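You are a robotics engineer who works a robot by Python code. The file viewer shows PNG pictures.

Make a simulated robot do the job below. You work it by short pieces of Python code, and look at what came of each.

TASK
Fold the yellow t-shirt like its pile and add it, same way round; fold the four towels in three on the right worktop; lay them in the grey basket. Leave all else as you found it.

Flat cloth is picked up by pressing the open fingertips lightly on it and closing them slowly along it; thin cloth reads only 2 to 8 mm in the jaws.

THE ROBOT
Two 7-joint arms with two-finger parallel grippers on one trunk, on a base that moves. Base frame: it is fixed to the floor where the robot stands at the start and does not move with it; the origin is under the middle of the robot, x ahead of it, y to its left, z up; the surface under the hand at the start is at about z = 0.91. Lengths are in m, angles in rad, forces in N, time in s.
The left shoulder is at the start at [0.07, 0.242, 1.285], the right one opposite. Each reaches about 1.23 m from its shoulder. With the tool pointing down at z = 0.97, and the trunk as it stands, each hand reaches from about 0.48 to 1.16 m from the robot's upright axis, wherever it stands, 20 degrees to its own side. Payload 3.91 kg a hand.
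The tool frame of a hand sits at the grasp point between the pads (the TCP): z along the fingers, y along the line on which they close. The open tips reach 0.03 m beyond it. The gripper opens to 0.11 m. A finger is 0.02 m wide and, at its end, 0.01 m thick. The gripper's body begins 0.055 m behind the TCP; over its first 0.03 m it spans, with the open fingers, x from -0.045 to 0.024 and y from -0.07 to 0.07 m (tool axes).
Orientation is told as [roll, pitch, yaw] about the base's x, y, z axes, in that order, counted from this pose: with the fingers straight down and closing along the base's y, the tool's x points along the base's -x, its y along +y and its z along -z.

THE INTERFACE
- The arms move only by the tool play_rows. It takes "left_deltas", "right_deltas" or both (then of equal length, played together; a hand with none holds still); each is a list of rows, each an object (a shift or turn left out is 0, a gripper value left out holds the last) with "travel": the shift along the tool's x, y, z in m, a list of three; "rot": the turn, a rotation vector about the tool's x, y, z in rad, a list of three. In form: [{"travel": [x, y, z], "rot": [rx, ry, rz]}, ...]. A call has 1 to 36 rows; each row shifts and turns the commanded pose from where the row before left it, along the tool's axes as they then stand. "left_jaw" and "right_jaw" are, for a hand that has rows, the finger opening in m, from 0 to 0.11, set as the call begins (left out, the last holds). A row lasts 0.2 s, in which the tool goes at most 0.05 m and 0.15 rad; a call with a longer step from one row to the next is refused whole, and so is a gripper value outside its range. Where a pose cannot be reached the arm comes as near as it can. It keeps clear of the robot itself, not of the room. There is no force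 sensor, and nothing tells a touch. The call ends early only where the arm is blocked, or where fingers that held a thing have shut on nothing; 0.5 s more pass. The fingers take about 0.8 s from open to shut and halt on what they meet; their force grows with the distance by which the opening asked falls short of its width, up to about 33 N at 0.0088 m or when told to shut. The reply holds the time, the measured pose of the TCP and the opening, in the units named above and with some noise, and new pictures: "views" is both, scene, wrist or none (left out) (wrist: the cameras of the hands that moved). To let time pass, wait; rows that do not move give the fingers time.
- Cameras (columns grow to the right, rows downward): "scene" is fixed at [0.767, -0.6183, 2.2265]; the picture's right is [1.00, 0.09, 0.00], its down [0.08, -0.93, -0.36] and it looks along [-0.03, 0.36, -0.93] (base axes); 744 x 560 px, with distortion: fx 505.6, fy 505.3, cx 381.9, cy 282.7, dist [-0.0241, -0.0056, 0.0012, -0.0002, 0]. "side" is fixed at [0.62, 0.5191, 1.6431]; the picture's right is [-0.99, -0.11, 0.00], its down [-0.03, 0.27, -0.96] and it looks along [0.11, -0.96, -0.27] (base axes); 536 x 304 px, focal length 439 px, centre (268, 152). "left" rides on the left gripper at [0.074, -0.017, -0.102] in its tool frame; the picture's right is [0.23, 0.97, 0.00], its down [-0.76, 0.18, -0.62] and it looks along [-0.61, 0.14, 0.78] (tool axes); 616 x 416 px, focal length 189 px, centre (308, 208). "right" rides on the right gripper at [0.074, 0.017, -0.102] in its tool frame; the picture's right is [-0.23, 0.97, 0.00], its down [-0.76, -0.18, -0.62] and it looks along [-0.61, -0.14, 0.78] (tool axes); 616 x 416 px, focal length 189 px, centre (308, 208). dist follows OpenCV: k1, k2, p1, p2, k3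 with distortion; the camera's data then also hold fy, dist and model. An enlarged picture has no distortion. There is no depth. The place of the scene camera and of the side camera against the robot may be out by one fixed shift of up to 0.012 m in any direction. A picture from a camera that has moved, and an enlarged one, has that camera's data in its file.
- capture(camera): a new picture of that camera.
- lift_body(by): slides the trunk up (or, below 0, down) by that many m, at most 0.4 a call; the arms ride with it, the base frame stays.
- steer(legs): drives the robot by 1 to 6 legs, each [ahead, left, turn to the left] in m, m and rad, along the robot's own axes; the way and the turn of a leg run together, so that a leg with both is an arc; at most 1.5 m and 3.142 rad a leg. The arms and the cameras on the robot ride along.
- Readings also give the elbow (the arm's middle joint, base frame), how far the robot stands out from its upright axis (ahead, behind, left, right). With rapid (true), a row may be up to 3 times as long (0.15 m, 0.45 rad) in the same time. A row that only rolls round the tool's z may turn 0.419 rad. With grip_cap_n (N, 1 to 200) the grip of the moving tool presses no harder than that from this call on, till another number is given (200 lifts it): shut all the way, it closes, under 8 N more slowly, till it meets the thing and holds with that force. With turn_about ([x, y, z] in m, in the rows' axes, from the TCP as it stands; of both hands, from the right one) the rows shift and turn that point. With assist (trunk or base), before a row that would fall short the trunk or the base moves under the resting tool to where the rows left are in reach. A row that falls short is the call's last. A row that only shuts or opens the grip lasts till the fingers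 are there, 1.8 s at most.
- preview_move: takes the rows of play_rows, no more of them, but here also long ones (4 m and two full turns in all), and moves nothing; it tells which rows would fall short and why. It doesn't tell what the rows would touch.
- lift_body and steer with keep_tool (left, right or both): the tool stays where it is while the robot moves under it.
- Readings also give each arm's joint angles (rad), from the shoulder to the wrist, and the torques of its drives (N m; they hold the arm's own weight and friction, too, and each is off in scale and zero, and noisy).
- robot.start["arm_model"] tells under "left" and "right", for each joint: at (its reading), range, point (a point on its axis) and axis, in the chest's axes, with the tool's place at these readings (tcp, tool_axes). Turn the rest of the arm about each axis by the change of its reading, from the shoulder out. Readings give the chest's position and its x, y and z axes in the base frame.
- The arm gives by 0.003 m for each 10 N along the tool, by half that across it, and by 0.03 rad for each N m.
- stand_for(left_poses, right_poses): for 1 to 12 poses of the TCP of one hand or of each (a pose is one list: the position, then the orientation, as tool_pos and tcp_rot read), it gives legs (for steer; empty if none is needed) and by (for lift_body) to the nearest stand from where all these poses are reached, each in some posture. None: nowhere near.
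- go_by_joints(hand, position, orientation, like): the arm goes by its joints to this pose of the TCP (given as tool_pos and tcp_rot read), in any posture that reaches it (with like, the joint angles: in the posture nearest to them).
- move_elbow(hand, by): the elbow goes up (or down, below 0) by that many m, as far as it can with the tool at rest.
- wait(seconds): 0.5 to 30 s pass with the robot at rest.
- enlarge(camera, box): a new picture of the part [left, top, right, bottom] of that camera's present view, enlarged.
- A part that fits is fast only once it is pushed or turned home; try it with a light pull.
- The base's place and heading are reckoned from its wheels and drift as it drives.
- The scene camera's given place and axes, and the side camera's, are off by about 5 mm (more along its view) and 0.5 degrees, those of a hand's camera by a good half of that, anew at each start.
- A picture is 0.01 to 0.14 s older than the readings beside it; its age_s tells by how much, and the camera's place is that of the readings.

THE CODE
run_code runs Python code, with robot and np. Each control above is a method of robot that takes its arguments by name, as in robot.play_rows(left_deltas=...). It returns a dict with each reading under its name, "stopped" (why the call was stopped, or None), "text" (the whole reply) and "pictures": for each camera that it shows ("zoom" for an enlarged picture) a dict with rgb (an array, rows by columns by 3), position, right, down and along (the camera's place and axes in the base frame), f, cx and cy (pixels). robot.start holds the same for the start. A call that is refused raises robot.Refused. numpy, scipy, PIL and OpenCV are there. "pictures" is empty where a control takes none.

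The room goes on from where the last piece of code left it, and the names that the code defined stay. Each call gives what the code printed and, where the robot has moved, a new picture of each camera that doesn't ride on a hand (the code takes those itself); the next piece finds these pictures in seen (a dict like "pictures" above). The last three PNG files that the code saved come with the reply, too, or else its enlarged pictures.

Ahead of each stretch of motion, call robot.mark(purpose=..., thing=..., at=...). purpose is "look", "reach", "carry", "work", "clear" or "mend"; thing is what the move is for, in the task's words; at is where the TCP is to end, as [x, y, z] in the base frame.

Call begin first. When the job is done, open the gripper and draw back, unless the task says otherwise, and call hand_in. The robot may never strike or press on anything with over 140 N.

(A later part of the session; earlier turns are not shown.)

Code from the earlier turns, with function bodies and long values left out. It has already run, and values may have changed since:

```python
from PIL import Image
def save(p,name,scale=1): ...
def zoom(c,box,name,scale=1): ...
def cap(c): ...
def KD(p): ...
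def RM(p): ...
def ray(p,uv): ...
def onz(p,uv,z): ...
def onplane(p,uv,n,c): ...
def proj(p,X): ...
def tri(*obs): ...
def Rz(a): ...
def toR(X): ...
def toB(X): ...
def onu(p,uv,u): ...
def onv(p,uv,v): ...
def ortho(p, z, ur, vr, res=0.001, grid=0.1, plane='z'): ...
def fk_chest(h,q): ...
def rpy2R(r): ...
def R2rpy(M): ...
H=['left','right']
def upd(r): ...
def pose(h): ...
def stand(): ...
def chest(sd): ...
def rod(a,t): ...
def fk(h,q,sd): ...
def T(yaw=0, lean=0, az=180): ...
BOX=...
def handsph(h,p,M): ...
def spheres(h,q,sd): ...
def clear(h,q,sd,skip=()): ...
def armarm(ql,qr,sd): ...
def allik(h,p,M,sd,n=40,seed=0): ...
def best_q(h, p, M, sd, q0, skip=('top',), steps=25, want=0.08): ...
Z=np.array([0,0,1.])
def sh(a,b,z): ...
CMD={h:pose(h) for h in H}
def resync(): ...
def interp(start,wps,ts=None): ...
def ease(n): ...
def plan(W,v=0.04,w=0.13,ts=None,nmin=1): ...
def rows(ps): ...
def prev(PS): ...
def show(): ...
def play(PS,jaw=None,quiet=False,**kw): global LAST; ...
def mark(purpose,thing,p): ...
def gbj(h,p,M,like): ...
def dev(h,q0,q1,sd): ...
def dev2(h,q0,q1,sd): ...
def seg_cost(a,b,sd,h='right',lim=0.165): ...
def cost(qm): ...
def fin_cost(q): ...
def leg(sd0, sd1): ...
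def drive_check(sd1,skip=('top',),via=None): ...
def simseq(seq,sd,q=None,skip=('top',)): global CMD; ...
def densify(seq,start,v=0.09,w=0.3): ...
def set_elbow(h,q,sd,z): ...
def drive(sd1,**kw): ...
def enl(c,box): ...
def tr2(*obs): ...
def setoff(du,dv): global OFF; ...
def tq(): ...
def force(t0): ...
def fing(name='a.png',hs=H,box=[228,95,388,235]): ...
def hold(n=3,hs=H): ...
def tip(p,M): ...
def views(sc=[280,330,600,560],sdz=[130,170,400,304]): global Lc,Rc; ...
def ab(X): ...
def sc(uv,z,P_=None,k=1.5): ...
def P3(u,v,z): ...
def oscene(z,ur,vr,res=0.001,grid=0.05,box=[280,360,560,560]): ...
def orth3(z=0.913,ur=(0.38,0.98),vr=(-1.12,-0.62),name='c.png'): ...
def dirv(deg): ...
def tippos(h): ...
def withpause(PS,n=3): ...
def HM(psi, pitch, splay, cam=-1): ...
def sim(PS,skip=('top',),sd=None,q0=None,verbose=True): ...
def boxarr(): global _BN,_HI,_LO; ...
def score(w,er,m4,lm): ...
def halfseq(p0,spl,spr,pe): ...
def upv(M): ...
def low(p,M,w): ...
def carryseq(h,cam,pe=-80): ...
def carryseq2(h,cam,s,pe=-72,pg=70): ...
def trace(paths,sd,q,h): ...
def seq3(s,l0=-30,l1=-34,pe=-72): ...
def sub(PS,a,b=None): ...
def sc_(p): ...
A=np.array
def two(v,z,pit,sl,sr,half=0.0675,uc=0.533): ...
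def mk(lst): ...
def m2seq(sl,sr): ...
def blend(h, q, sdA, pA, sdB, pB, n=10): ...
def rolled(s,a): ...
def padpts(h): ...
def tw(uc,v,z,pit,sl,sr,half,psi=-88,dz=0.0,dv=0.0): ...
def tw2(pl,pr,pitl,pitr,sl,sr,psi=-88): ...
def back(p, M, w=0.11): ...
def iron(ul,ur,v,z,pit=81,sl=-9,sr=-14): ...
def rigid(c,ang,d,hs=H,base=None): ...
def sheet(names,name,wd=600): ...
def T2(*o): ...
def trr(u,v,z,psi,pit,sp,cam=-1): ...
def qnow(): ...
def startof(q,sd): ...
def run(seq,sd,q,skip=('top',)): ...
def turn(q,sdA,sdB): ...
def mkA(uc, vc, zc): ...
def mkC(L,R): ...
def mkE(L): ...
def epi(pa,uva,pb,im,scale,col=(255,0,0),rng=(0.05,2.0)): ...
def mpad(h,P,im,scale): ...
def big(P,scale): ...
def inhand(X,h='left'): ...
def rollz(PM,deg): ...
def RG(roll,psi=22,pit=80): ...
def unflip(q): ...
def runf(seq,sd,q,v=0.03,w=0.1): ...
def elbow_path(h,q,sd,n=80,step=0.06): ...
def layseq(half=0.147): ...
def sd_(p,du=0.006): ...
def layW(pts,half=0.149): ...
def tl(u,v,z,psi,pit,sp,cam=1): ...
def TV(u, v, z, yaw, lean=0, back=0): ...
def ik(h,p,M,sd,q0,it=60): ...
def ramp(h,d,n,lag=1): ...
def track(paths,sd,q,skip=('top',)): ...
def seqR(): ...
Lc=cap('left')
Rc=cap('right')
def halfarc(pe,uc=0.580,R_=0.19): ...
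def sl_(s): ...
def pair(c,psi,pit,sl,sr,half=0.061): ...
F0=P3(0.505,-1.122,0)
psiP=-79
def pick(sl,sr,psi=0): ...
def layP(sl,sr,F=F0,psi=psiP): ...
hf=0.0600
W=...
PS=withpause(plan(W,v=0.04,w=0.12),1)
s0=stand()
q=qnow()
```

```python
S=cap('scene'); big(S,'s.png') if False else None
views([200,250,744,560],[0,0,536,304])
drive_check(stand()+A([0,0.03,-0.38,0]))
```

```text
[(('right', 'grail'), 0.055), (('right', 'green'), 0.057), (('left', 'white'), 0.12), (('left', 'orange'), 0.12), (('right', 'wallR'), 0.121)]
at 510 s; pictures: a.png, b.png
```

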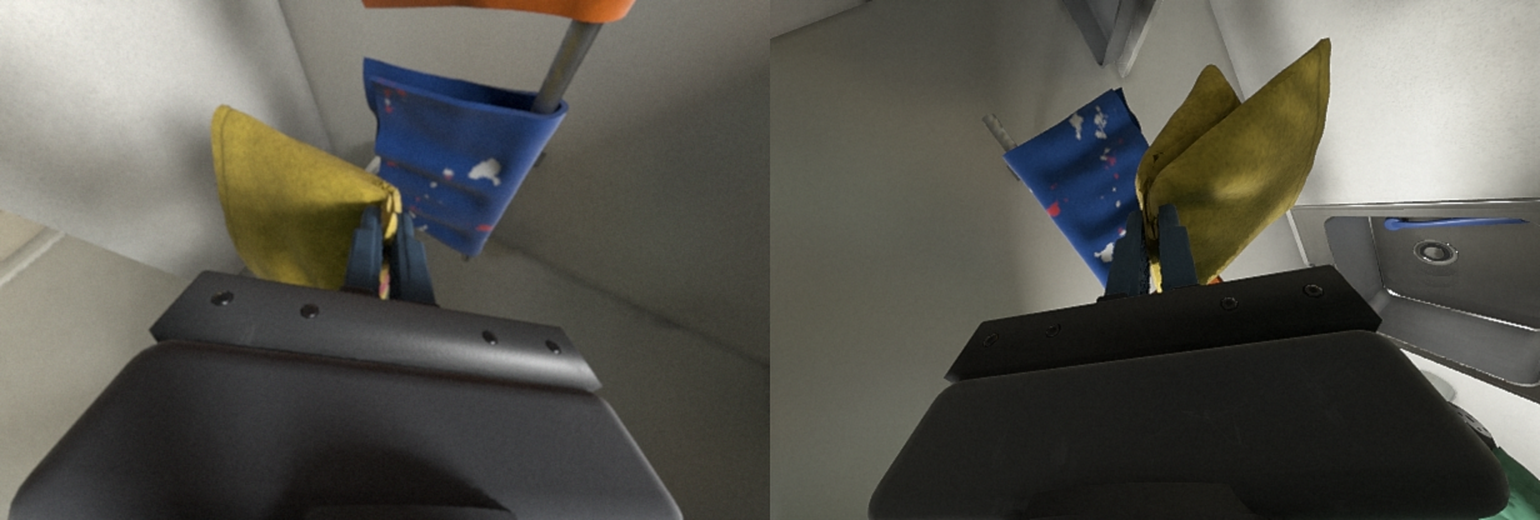

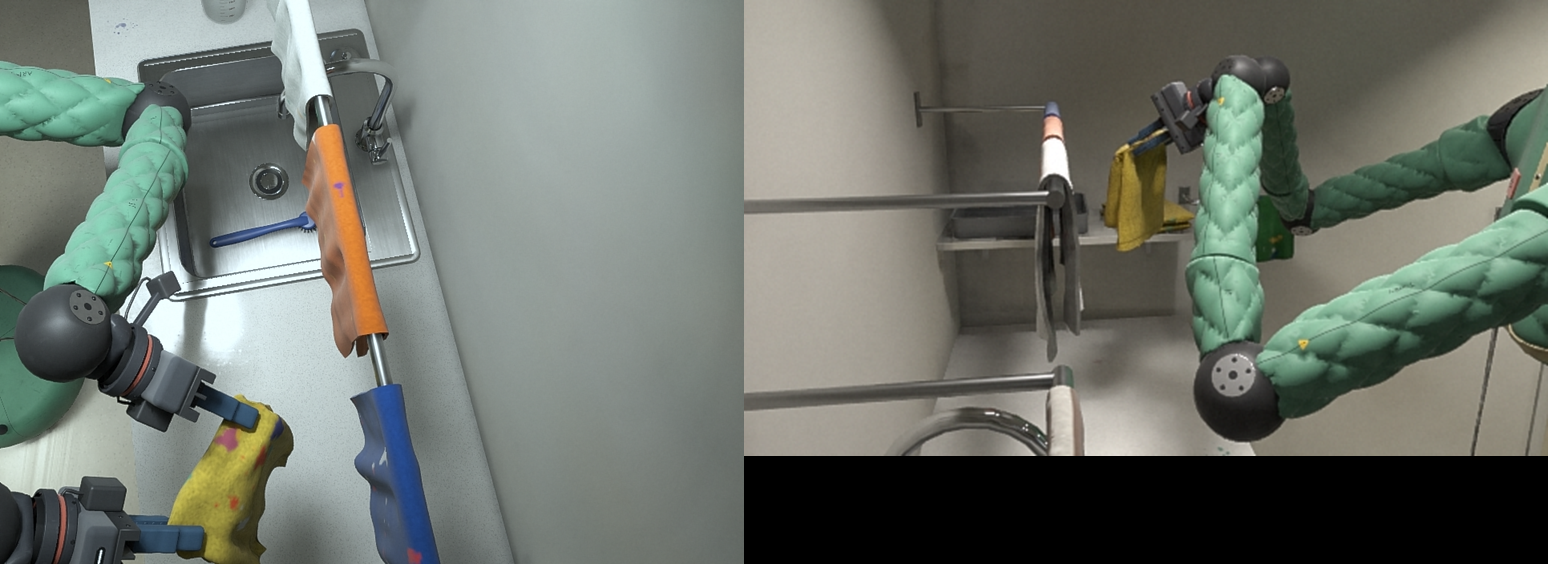

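```python
mark('carry','yellow t-shirt',P3(0.375,-1.02,1.49))
r=drive(stand()+A([0,0.03,-0.38,0]))
views([200,330,560,560],[200,80,440,220])
```

```text
left [ 0.4322 -0.9845  1.4871] d [0. 0. 0.] rot err 0.000 w 0.0067 q [ 1.04  0.33 -0.76  2.14  0.37 -1.78 -0.78] elb [ 0.54 -0.54  1.25]
  right [ 0.3266 -1.0567  1.4881] d [0. 0. 0.] rot err 0.000 w 0.0081 q [ 0.98  0.56 -0.65  2.28  0.47 -1.76 -0.57] elb [-0.12 -1.16  1.26]
  stand [-0.1211 -0.4599 -0.7493  1.4942] t 512.4 stopped None
at 513 s; pictures: scene, side, a.png, b.png
```

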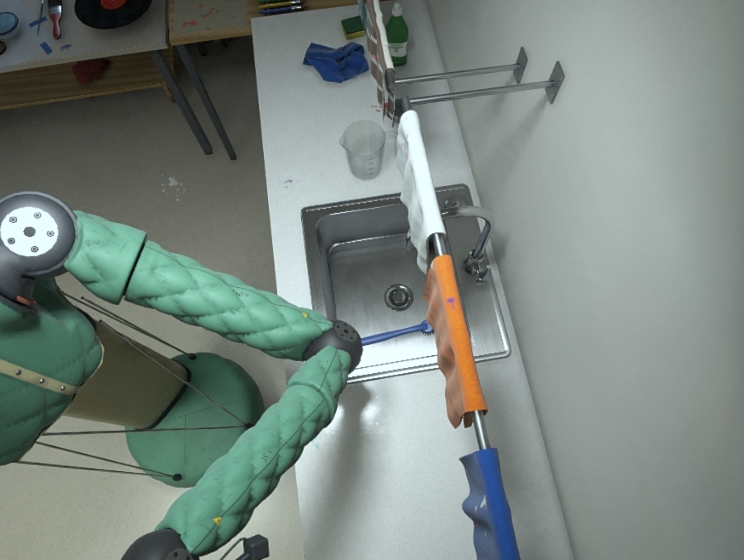

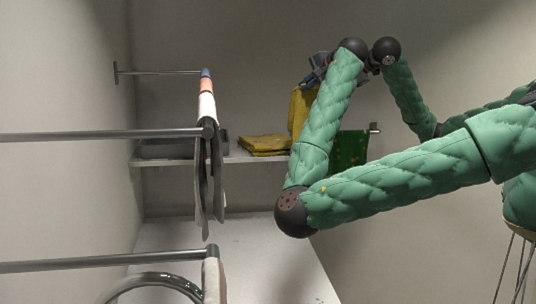

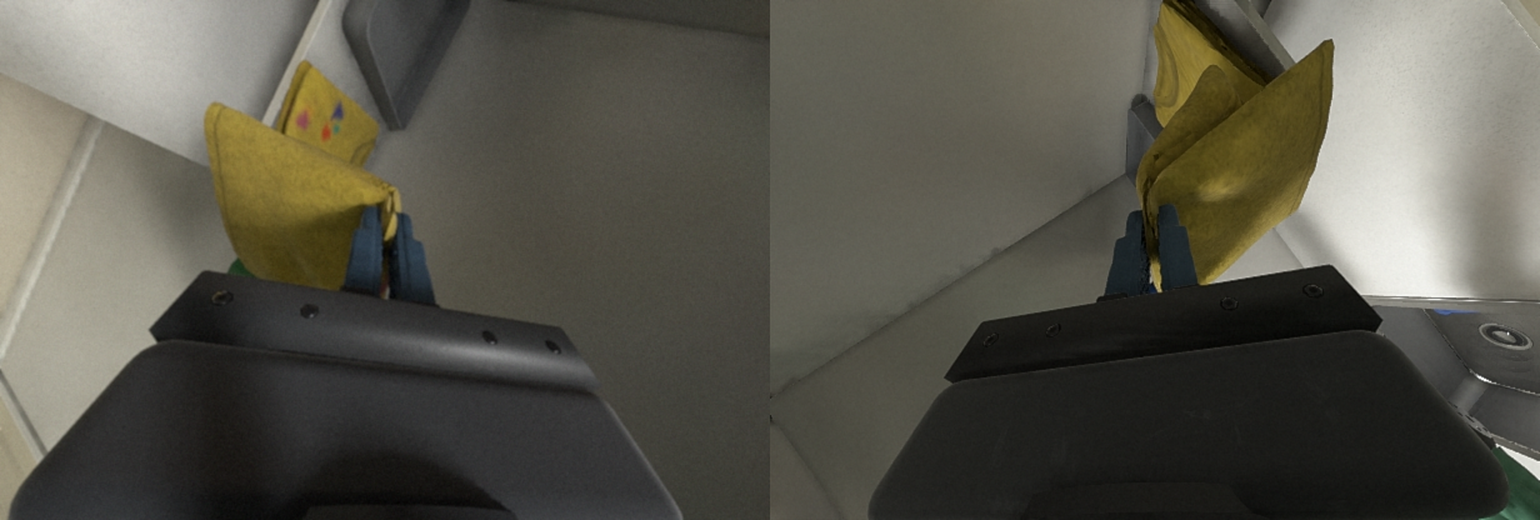

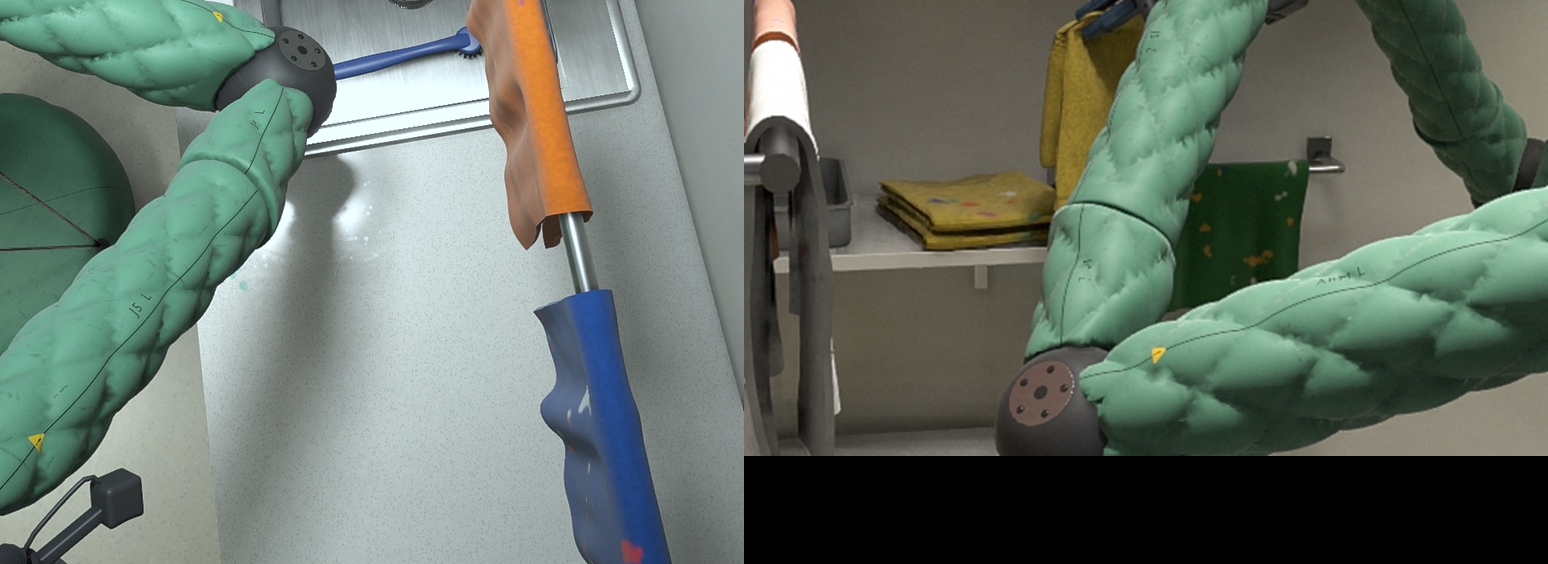

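```python
ur=(0.38,0.75);vr=(-1.38,-1.02)
Sd=sd_(enl('side',[220,110,320,170]))
a=np.hstack([ortho(Lc,1.256,ur,vr,res=0.0007,grid=0.05),ortho(Rc,1.256,ur,vr,res=0.0007,grid=0.05),ortho(Sd,1.256,ur,vr,res=0.0007,grid=0.05)])
b=np.hstack([ortho(Lc,1.22,ur,vr,res=0.0007,grid=0.05),ortho(Rc,1.22,ur,vr,res=0.0007,grid=0.05),ortho(Sd,1.22,ur,vr,res=0.0007,grid=0.05)])
Image.fromarray(np.vstack([a,b])).save('c.png')
save(Sd,'d.png',1.5)
print(F0,psiP)
```

```text
[ 0.505 -1.122  0.   ] -79
at 514 s; pictures: c.png, d.png
```

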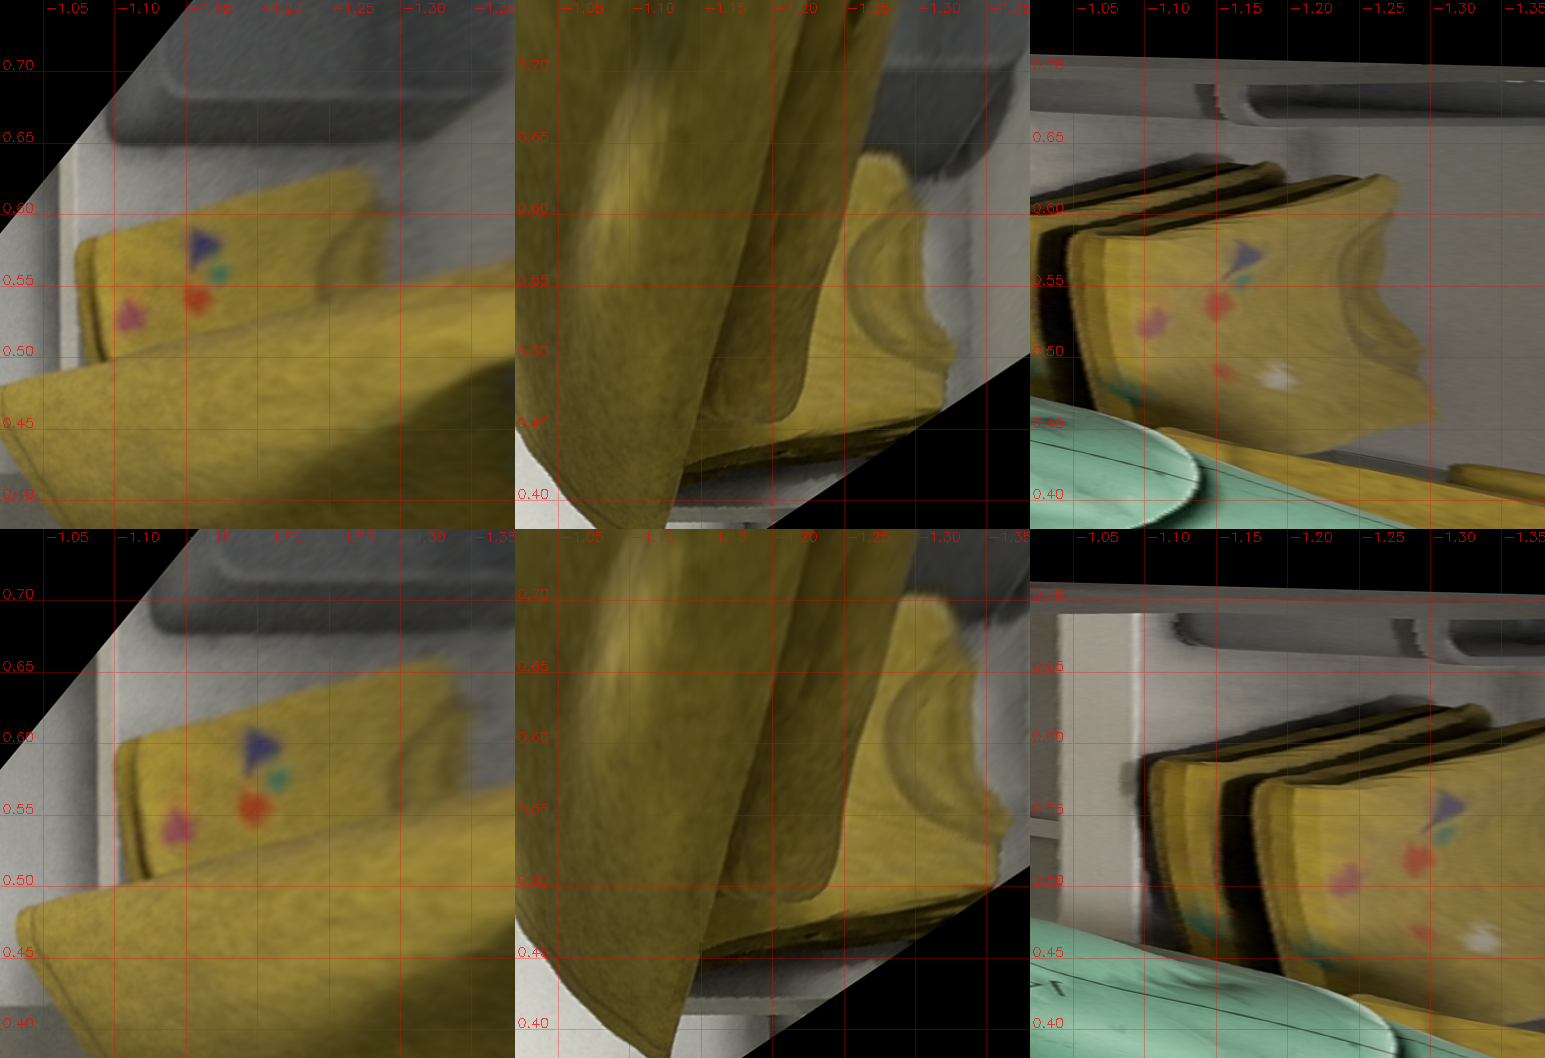

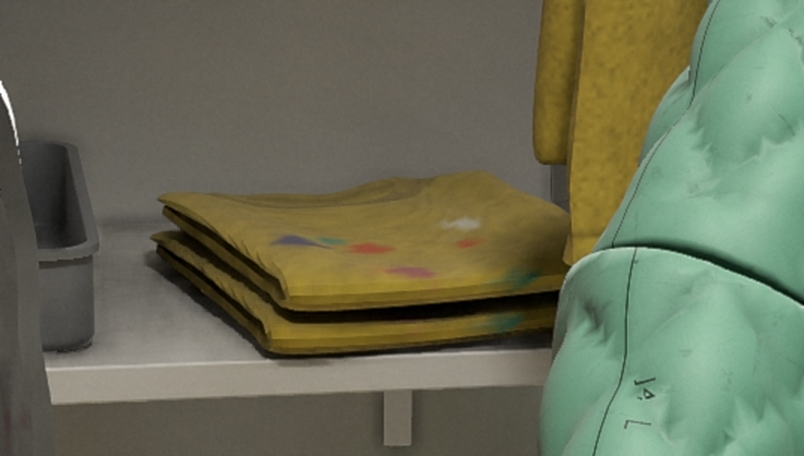

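```python
ZL=enl('left',[130,20,350,200]); ZR=enl('right',[270,0,490,200]); ZS=sd_(enl('side',[270,60,350,160]))
def side3(ps,name,h=700):
    ims=[np.array(Image.fromarray(p['rgb']).resize((int(p['rgb'].shape[1]*h/p['rgb'].shape[0]),h),Image.LANCZOS)) for p in ps]
    Image.fromarray(np.hstack(ims)).save(name); print([ (p['rgb'].shape,h/p['rgb'].shape[0]) for p in ps])
side3([ZL,ZR,ZS],'c.png',520)
for h in H: print(h,tippos(h))
```

```text
[((416, 616, 3), 1.25), ((416, 616, 3), 1.25), ((304, 536, 3), 1.7105263157894737)]
left [ 0.4474 -1.0051  1.4714]
right [ 0.3475 -1.0719  1.4729]
at 514 s; pictures: none, as the robot has not moved
```

```python
import os; print(os.getcwd(), os.path.getsize('c.png'))
save(ZL,'a.png',1.5); save(ZR,'b.png',1.5); save(ZS,'d.png',2)
```

```text
/workdir/runs/start0 1348220
at 514 s; pictures: a.png, b.png, d.png
```

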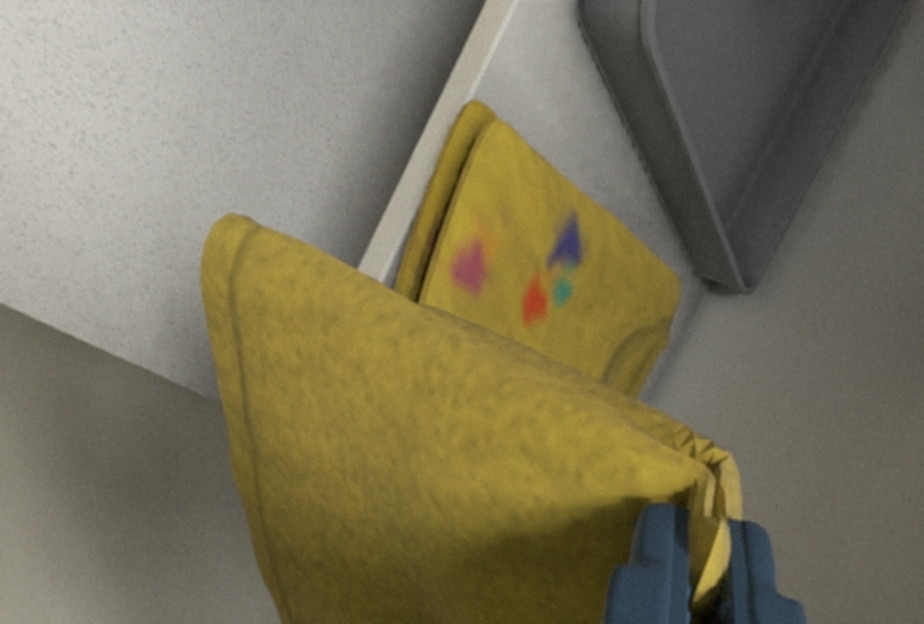

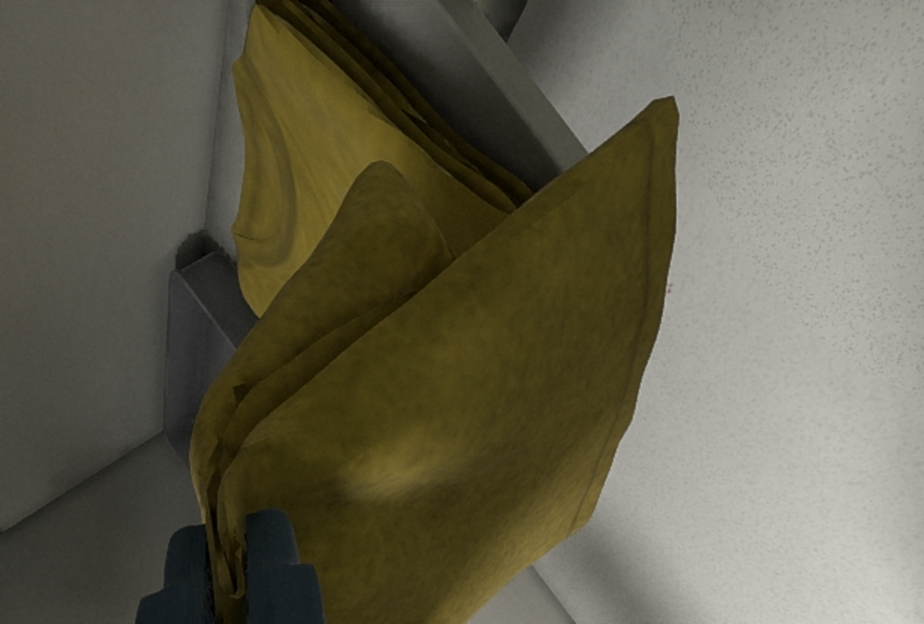

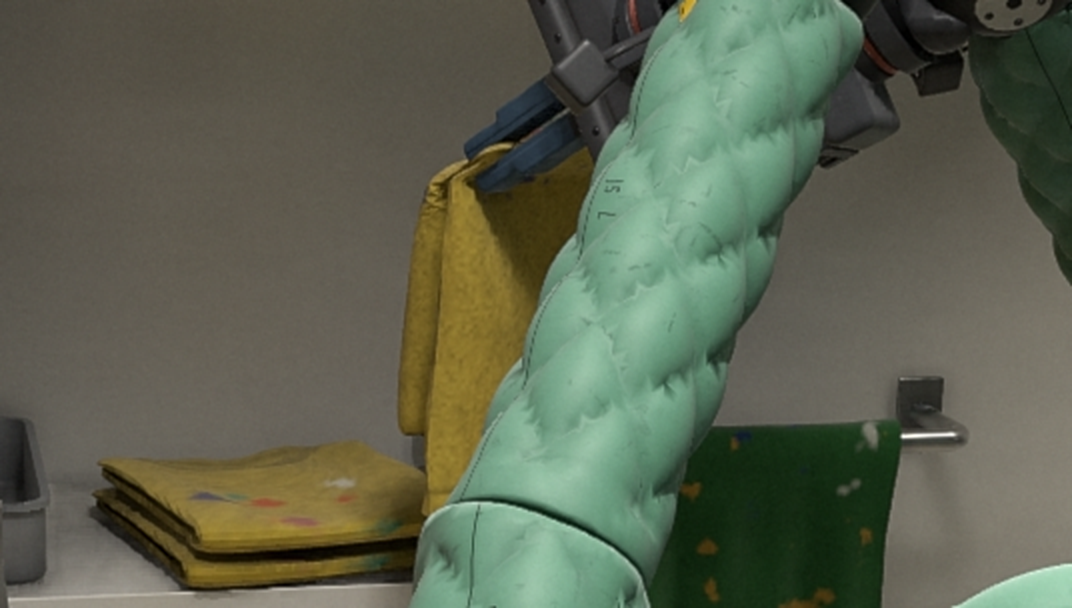

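```python
print(T2((ZL,A([222,215])/1.5),(ZS,A([424,515])/2)))
for v in (-1.0,-1.02,-1.04): print(v,onv(ZS,A([402,432])/2,v), onv(ZS,A([424,515])/2,v))
for z in (1.27,1.29,1.31,1.33): print(z,toR(onz(ZR,A([668,98])/1.5,z)),toR(onz(ZR,A([378,162])/1.5,z)))
print(BOX)
```

```text
(array([ 0.473, -0.995,  1.287]), array([0.0004, 0.0004]))
-1.0 [ 0.4852 -1.      1.3311] [ 0.4728 -1.      1.2855]
-1.02 [ 0.4815 -1.02    1.3265] [ 0.4689 -1.02    1.2802]
-1.04 [ 0.4778 -1.04    1.3218] [ 0.465  -1.04    1.2749]
1.27 [ 0.3483 -1.1137  1.27  ] [ 0.4485 -1.2044  1.27  ]
1.29 [ 0.3365 -1.1088  1.29  ] [ 0.4285 -1.192   1.29  ]
1.31 [ 0.3246 -1.1038  1.31  ] [ 0.4084 -1.1797  1.31  ]
1.33 [ 0.3128 -1.0989  1.33  ] [ 0.3884 -1.1673  1.33  ]
{'top': (array([ 0.387, -1.354,  0.   ]), array([1.004, 0.776, 0.91 ])), 'shelf': (array([ 0.409, -1.354,  1.195]), array([ 1.004, -1.104,  1.22 ])), 'wallB': (array([ 1.002, -2.004,  0.   ]), array([1.504, 1.996, 3.   ])), 'wallR': (array([-1.996, -2.004,  0.   ]), array([ 2.004, -1.354,  3.   ])), 'rail': (array([ 0.724, -1.064,  1.505]), array([ 0.75 , -0.194,  1.535])), 'brk': (array([ 0.734, -1.039,  1.51 ]), array([ 1.004, -1.019,  1.53 ])), 'brkL': (array([ 0.734, -0.224,  1.51 ]), array([ 1.004, -0.204,  1.53 ])), 'white': (array([ 0.704, -0.474,  1.345]), array([ 0.764, -0.224,  1.53 ])), 'orange': (array([ 0.704, -0.744,  1.345]), array([ 0.764, -0.494,  1.53 ])), 'blue': (array([ 0.704, -1.024,  1.345]), array([ 0.764, -0.779,  1.53 ])), 'green': (array([ 0.094, -1.324,  1.07 ]), array([ 0.339, -1.279,  1.275])), 'grail': (array([ 0.044, -1.354,  1.24 ]), array([ 0.424, -1.284,  1.27 ])), 'rail2': (array([ 0.704, -0.084,  1.2  ]), array([0.764, 0.696, 1.435])), 'basket': (array([ 0.668, -1.345,  1.22 ]), array([ 0.99 , -1.112,  1.282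])), 'pile': (array([ 0.425, -1.315,  1.22 ]), array([ 0.64 , -1.095,  1.262])), 'tap': (array([ 0.734, -0.364,  0.91 ]), array([ 0.974, -0.244,  1.27 ])), 'jug': (array([ 0.504, -0.024,  0.91 ]), array([0.744, 0.156, 1.08 ]))}
at 514 s; pictures: none, as the robot has not moved
```

```python
F0=P3(0.503,-1.115,0); psiP=-77.5
def layW(sl,sr,pts,F=None,psi=None,half=0.0605):
    F=F0 if F is None else F; psi=psiP if psi is None else psi
    return [pair(F+s*dirv(psi)+z*Z,psi,pit,sl,sr,half) for s,z,pit in pts]
pts=((0.175,1.478,45),(0.178,1.443,45),(0.15,1.413,46),(0.10,1.377,48),(0.05,1.332,50),(0.026,1.30,50))
seq=[pair((0.465,-1.17,1.493),-70,51,-6,-19,0.060)]+layW(-8,-20,pts)
def WW(seq): return {h:[s[h] for s in seq] for h in H}
PS1=plan(WW(seq[:2]),v=0.03,w=0.1); q=sim(PS1)
keep=dict(CMD)
for h in H: CMD[h]=seq[1][h]
PS2=plan(WW(seq[2:]),v=0.022,w=0.1); sim(PS2,q0=q); CMD.update(keep)
```

```text
sim left n 13 err 0.000 [ 1.34  0.06 -0.79  1.15  0.67 -1.37 -1.36] elb [ 0.5  -0.69  1.39] (0.23, 'q6', 0) [('wallR', (0.084, 13)), ('rail', (0.1, 13)), ('orange', (0.109, 6))]
 sim right n 13 err 0.000 [ 1.16  0.42 -0.63  1.59  0.44 -1.65 -0.58] elb [-0.02 -1.16  1.32] (0.24, 'q4', 0) [('wallR', (0.056, 13)), ('grail', (0.086, 13)), ('green', (0.097, 13))]
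 arms 0.034
 sim left n 14 err 0.000 [ 0.96  0.33 -0.8   1.68  0.55 -1.3  -1.21] elb [ 0.53 -0.52  1.22] (0.44, 'q2', 0) [('blue', (0.068, 9)), ('pile', (0.068, 14)), ('rail', (0.081, 6))]
 sim right n 14 err 0.000 [ 0.86  0.46 -0.77  1.92  0.19 -1.65 -0.36] elb [-0.08 -1.11  1.19] (0.35, 'q6', 0) [('wallR', (0.053, 2)), ('pile', (0.058, 14)), ('grail', (0.082, 3))]
 arms 0.034
at 514 s; pictures: none, as the robot has not moved
```

```python
mark('carry','yellow t-shirt',F0+0.026*dirv(psiP)+1.30*Z)
play(PS1)
views([200,330,560,560],[215,70,345,175])
```

```text
left [ 0.5924 -1.2529  1.4984] d [ 1.1  0.3 -0.6] rot err 0.002 w 0.0067 q [ 1.33  0.09 -0.79  1.2   0.68 -1.38 -1.35] elb [ 0.5  -0.68  1.39]
  right [ 0.4683 -1.2818  1.4968] d [ 0.9 -0.1 -1.1] rot err 0.003 w 0.0076 q [ 1.16  0.42 -0.64  1.62  0.44 -1.67 -0.56] elb [-0.03 -1.16  1.32]
  stand [-0.121  -0.4599 -0.7473  1.4941] t 517.2 stopped None
at 518 s; pictures: scene, side, a.png, b.png
```

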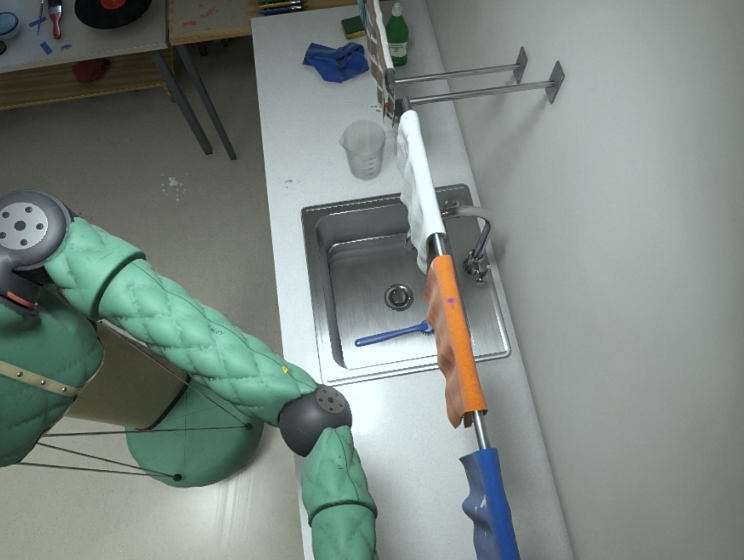

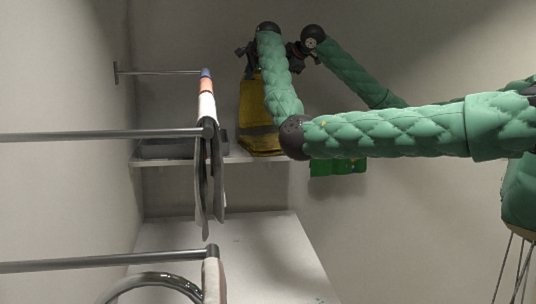

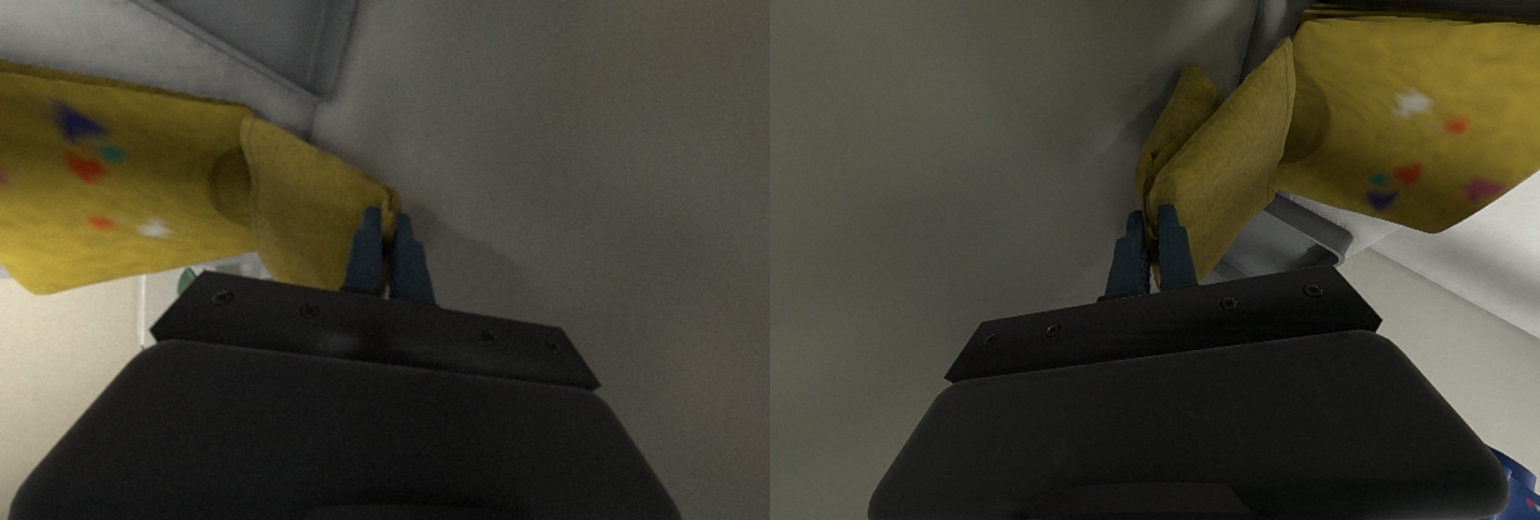

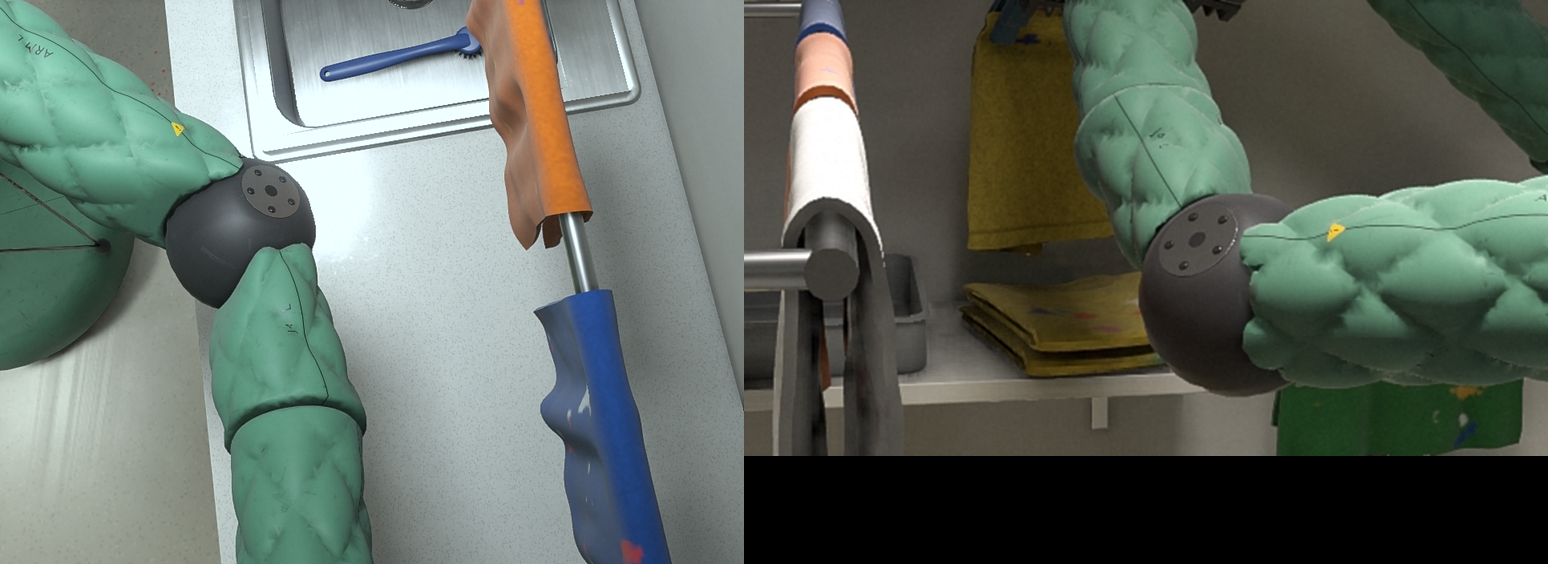

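```python
ur=(0.38,0.70);vr=(-1.38,-1.04)
Image.fromarray(np.hstack([ortho(Lc,1.256,ur,vr,res=0.0005,grid=0.05),ortho(Rc,1.256,ur,vr,res=0.0005,grid=0.05)])).save('d.png')
Sd=sd_(enl('side',[215,70,345,175]))
print('hemL',T2((Lc,A([247,113])/1.25),(Sd,A([968-744,247])/1.5)))
print('hemR',toR(onz(Rc,A([1290-770,37])/1.25,1.293)))
print('hemL from R',T2((Lc,A([247,113])/1.25),(Rc,A([1275-770,198])/1.25)))
save(sd_(enl('side',[225,105,295,160])),'b.png',1.5)
```

```text
hemL (array([ 0.627, -1.254,  1.294]), array([0.0031, 0.0031]))
hemR [ 0.4603 -1.3149  1.293 ]
hemL from R (array([ 0.63 , -1.259,  1.279]), array([0.0013, 0.0013]))
at 518 s; pictures: d.png, b.png
```

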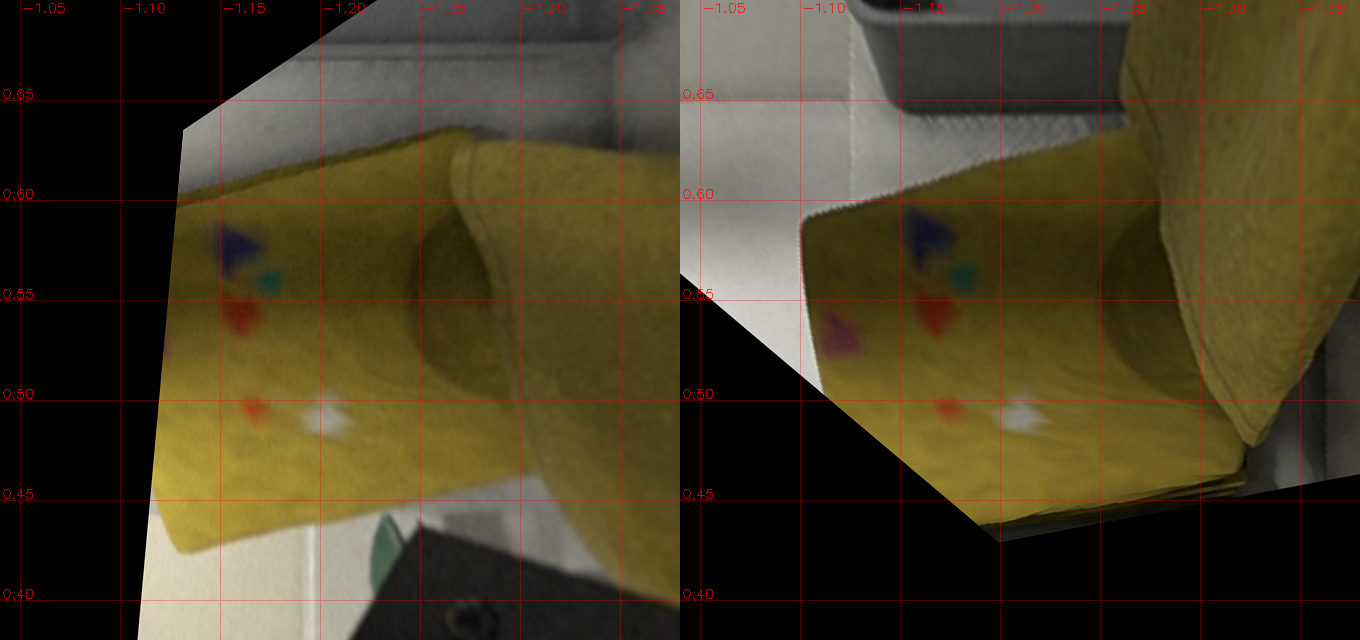

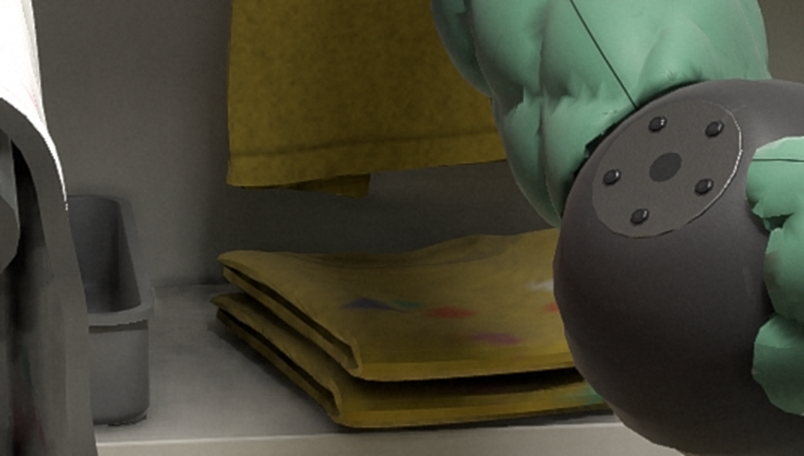

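```python
F0=P3(0.505,-1.115,0)
a=pair(F0+0.19*dirv(psiP)+1.449*Z,-80,45,-8,-20,0.0605)
b=pair(F0+0.165*dirv(psiP)+1.418*Z,-79.5,46,-8,-20,0.0605)
seq=[a,b]+layW(-8,-20,((0.112,1.378,48),(0.058,1.334,50),(0.028,1.302,50)))
PS2=plan(WW(seq),v=0.022,w=0.1); sim(PS2)
play(PS2)
views([200,330,560,560],[215,90,325,170])
```

```text
sim left n 15 err 0.000 [ 0.97  0.33 -0.81  1.67  0.56 -1.29 -1.21] elb [ 0.53 -0.53  1.22] (0.43, 'q2', 2) [('blue', (0.066, 10)), ('pile', (0.068, 15)), ('wallR', (0.07, 2))]
 sim right n 15 err 0.000 [ 0.87  0.46 -0.78  1.92  0.2  -1.64 -0.36] elb [-0.08 -1.12  1.19] (0.36, 'q6', 0) [('wallR', (0.046, 2)), ('pile', (0.058, 15)), ('grail', (0.082, 3))]
 arms 0.034
  left [ 0.5618 -1.1066  1.3217] d [0.6 1.4 0.6] rot err 0.001 w 0.0067 q [ 0.96  0.34 -0.79  1.7   0.56 -1.31 -1.21] elb [ 0.52 -0.52  1.22]
  right [ 0.4377 -1.1361  1.3193] d [ 0.4  0.4 -0.8] rot err 0.003 w 0.0076 q [ 0.87  0.45 -0.78  1.93  0.19 -1.66 -0.35] elb [-0.09 -1.12  1.19]
  stand [-0.121  -0.4599 -0.7473  1.494 ] t 522.3 stopped None
at 522 s; pictures: scene, side, a.png, b.png
```

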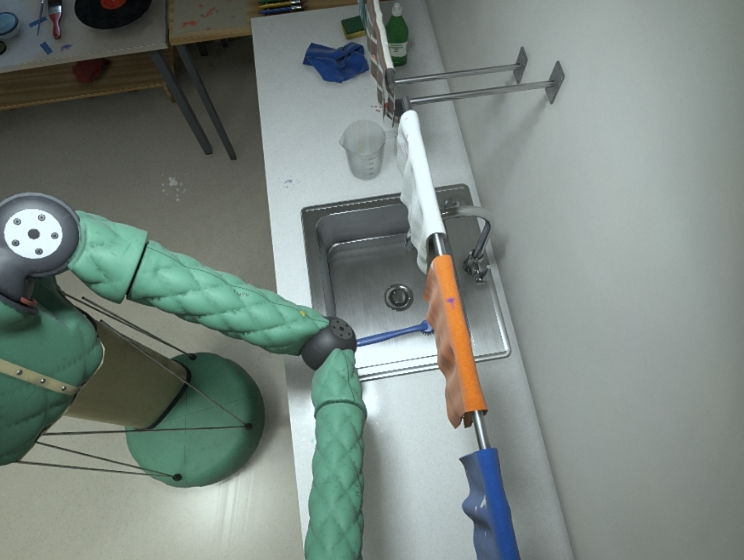

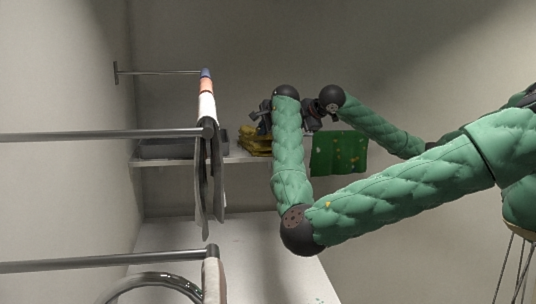

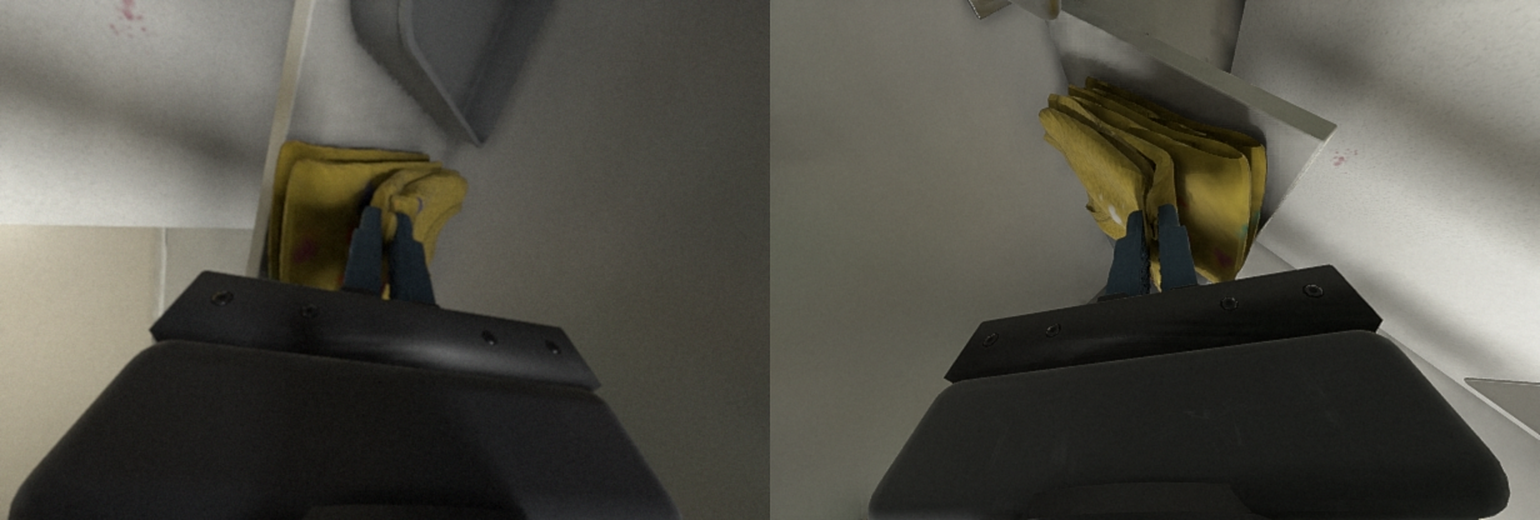

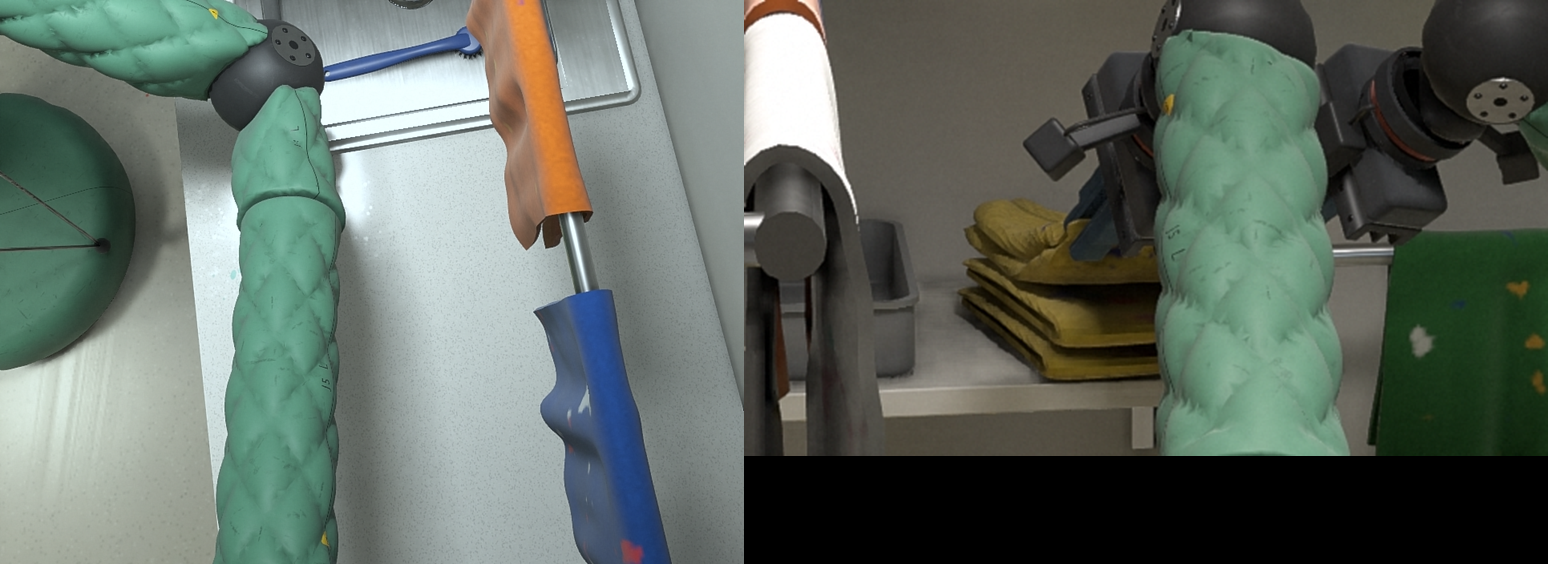

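```python
ZL=enl('left',[190,90,400,240]); ZR=enl('right',[200,40,430,240]); ZS=sd_(enl('side',[230,115,290,160]))
save(ZL,'a.png',1.5); save(ZR,'b.png',1.5); save(ZS,'d.png',2)
```

```text
at 522 s; pictures: a.png, b.png, d.png
```

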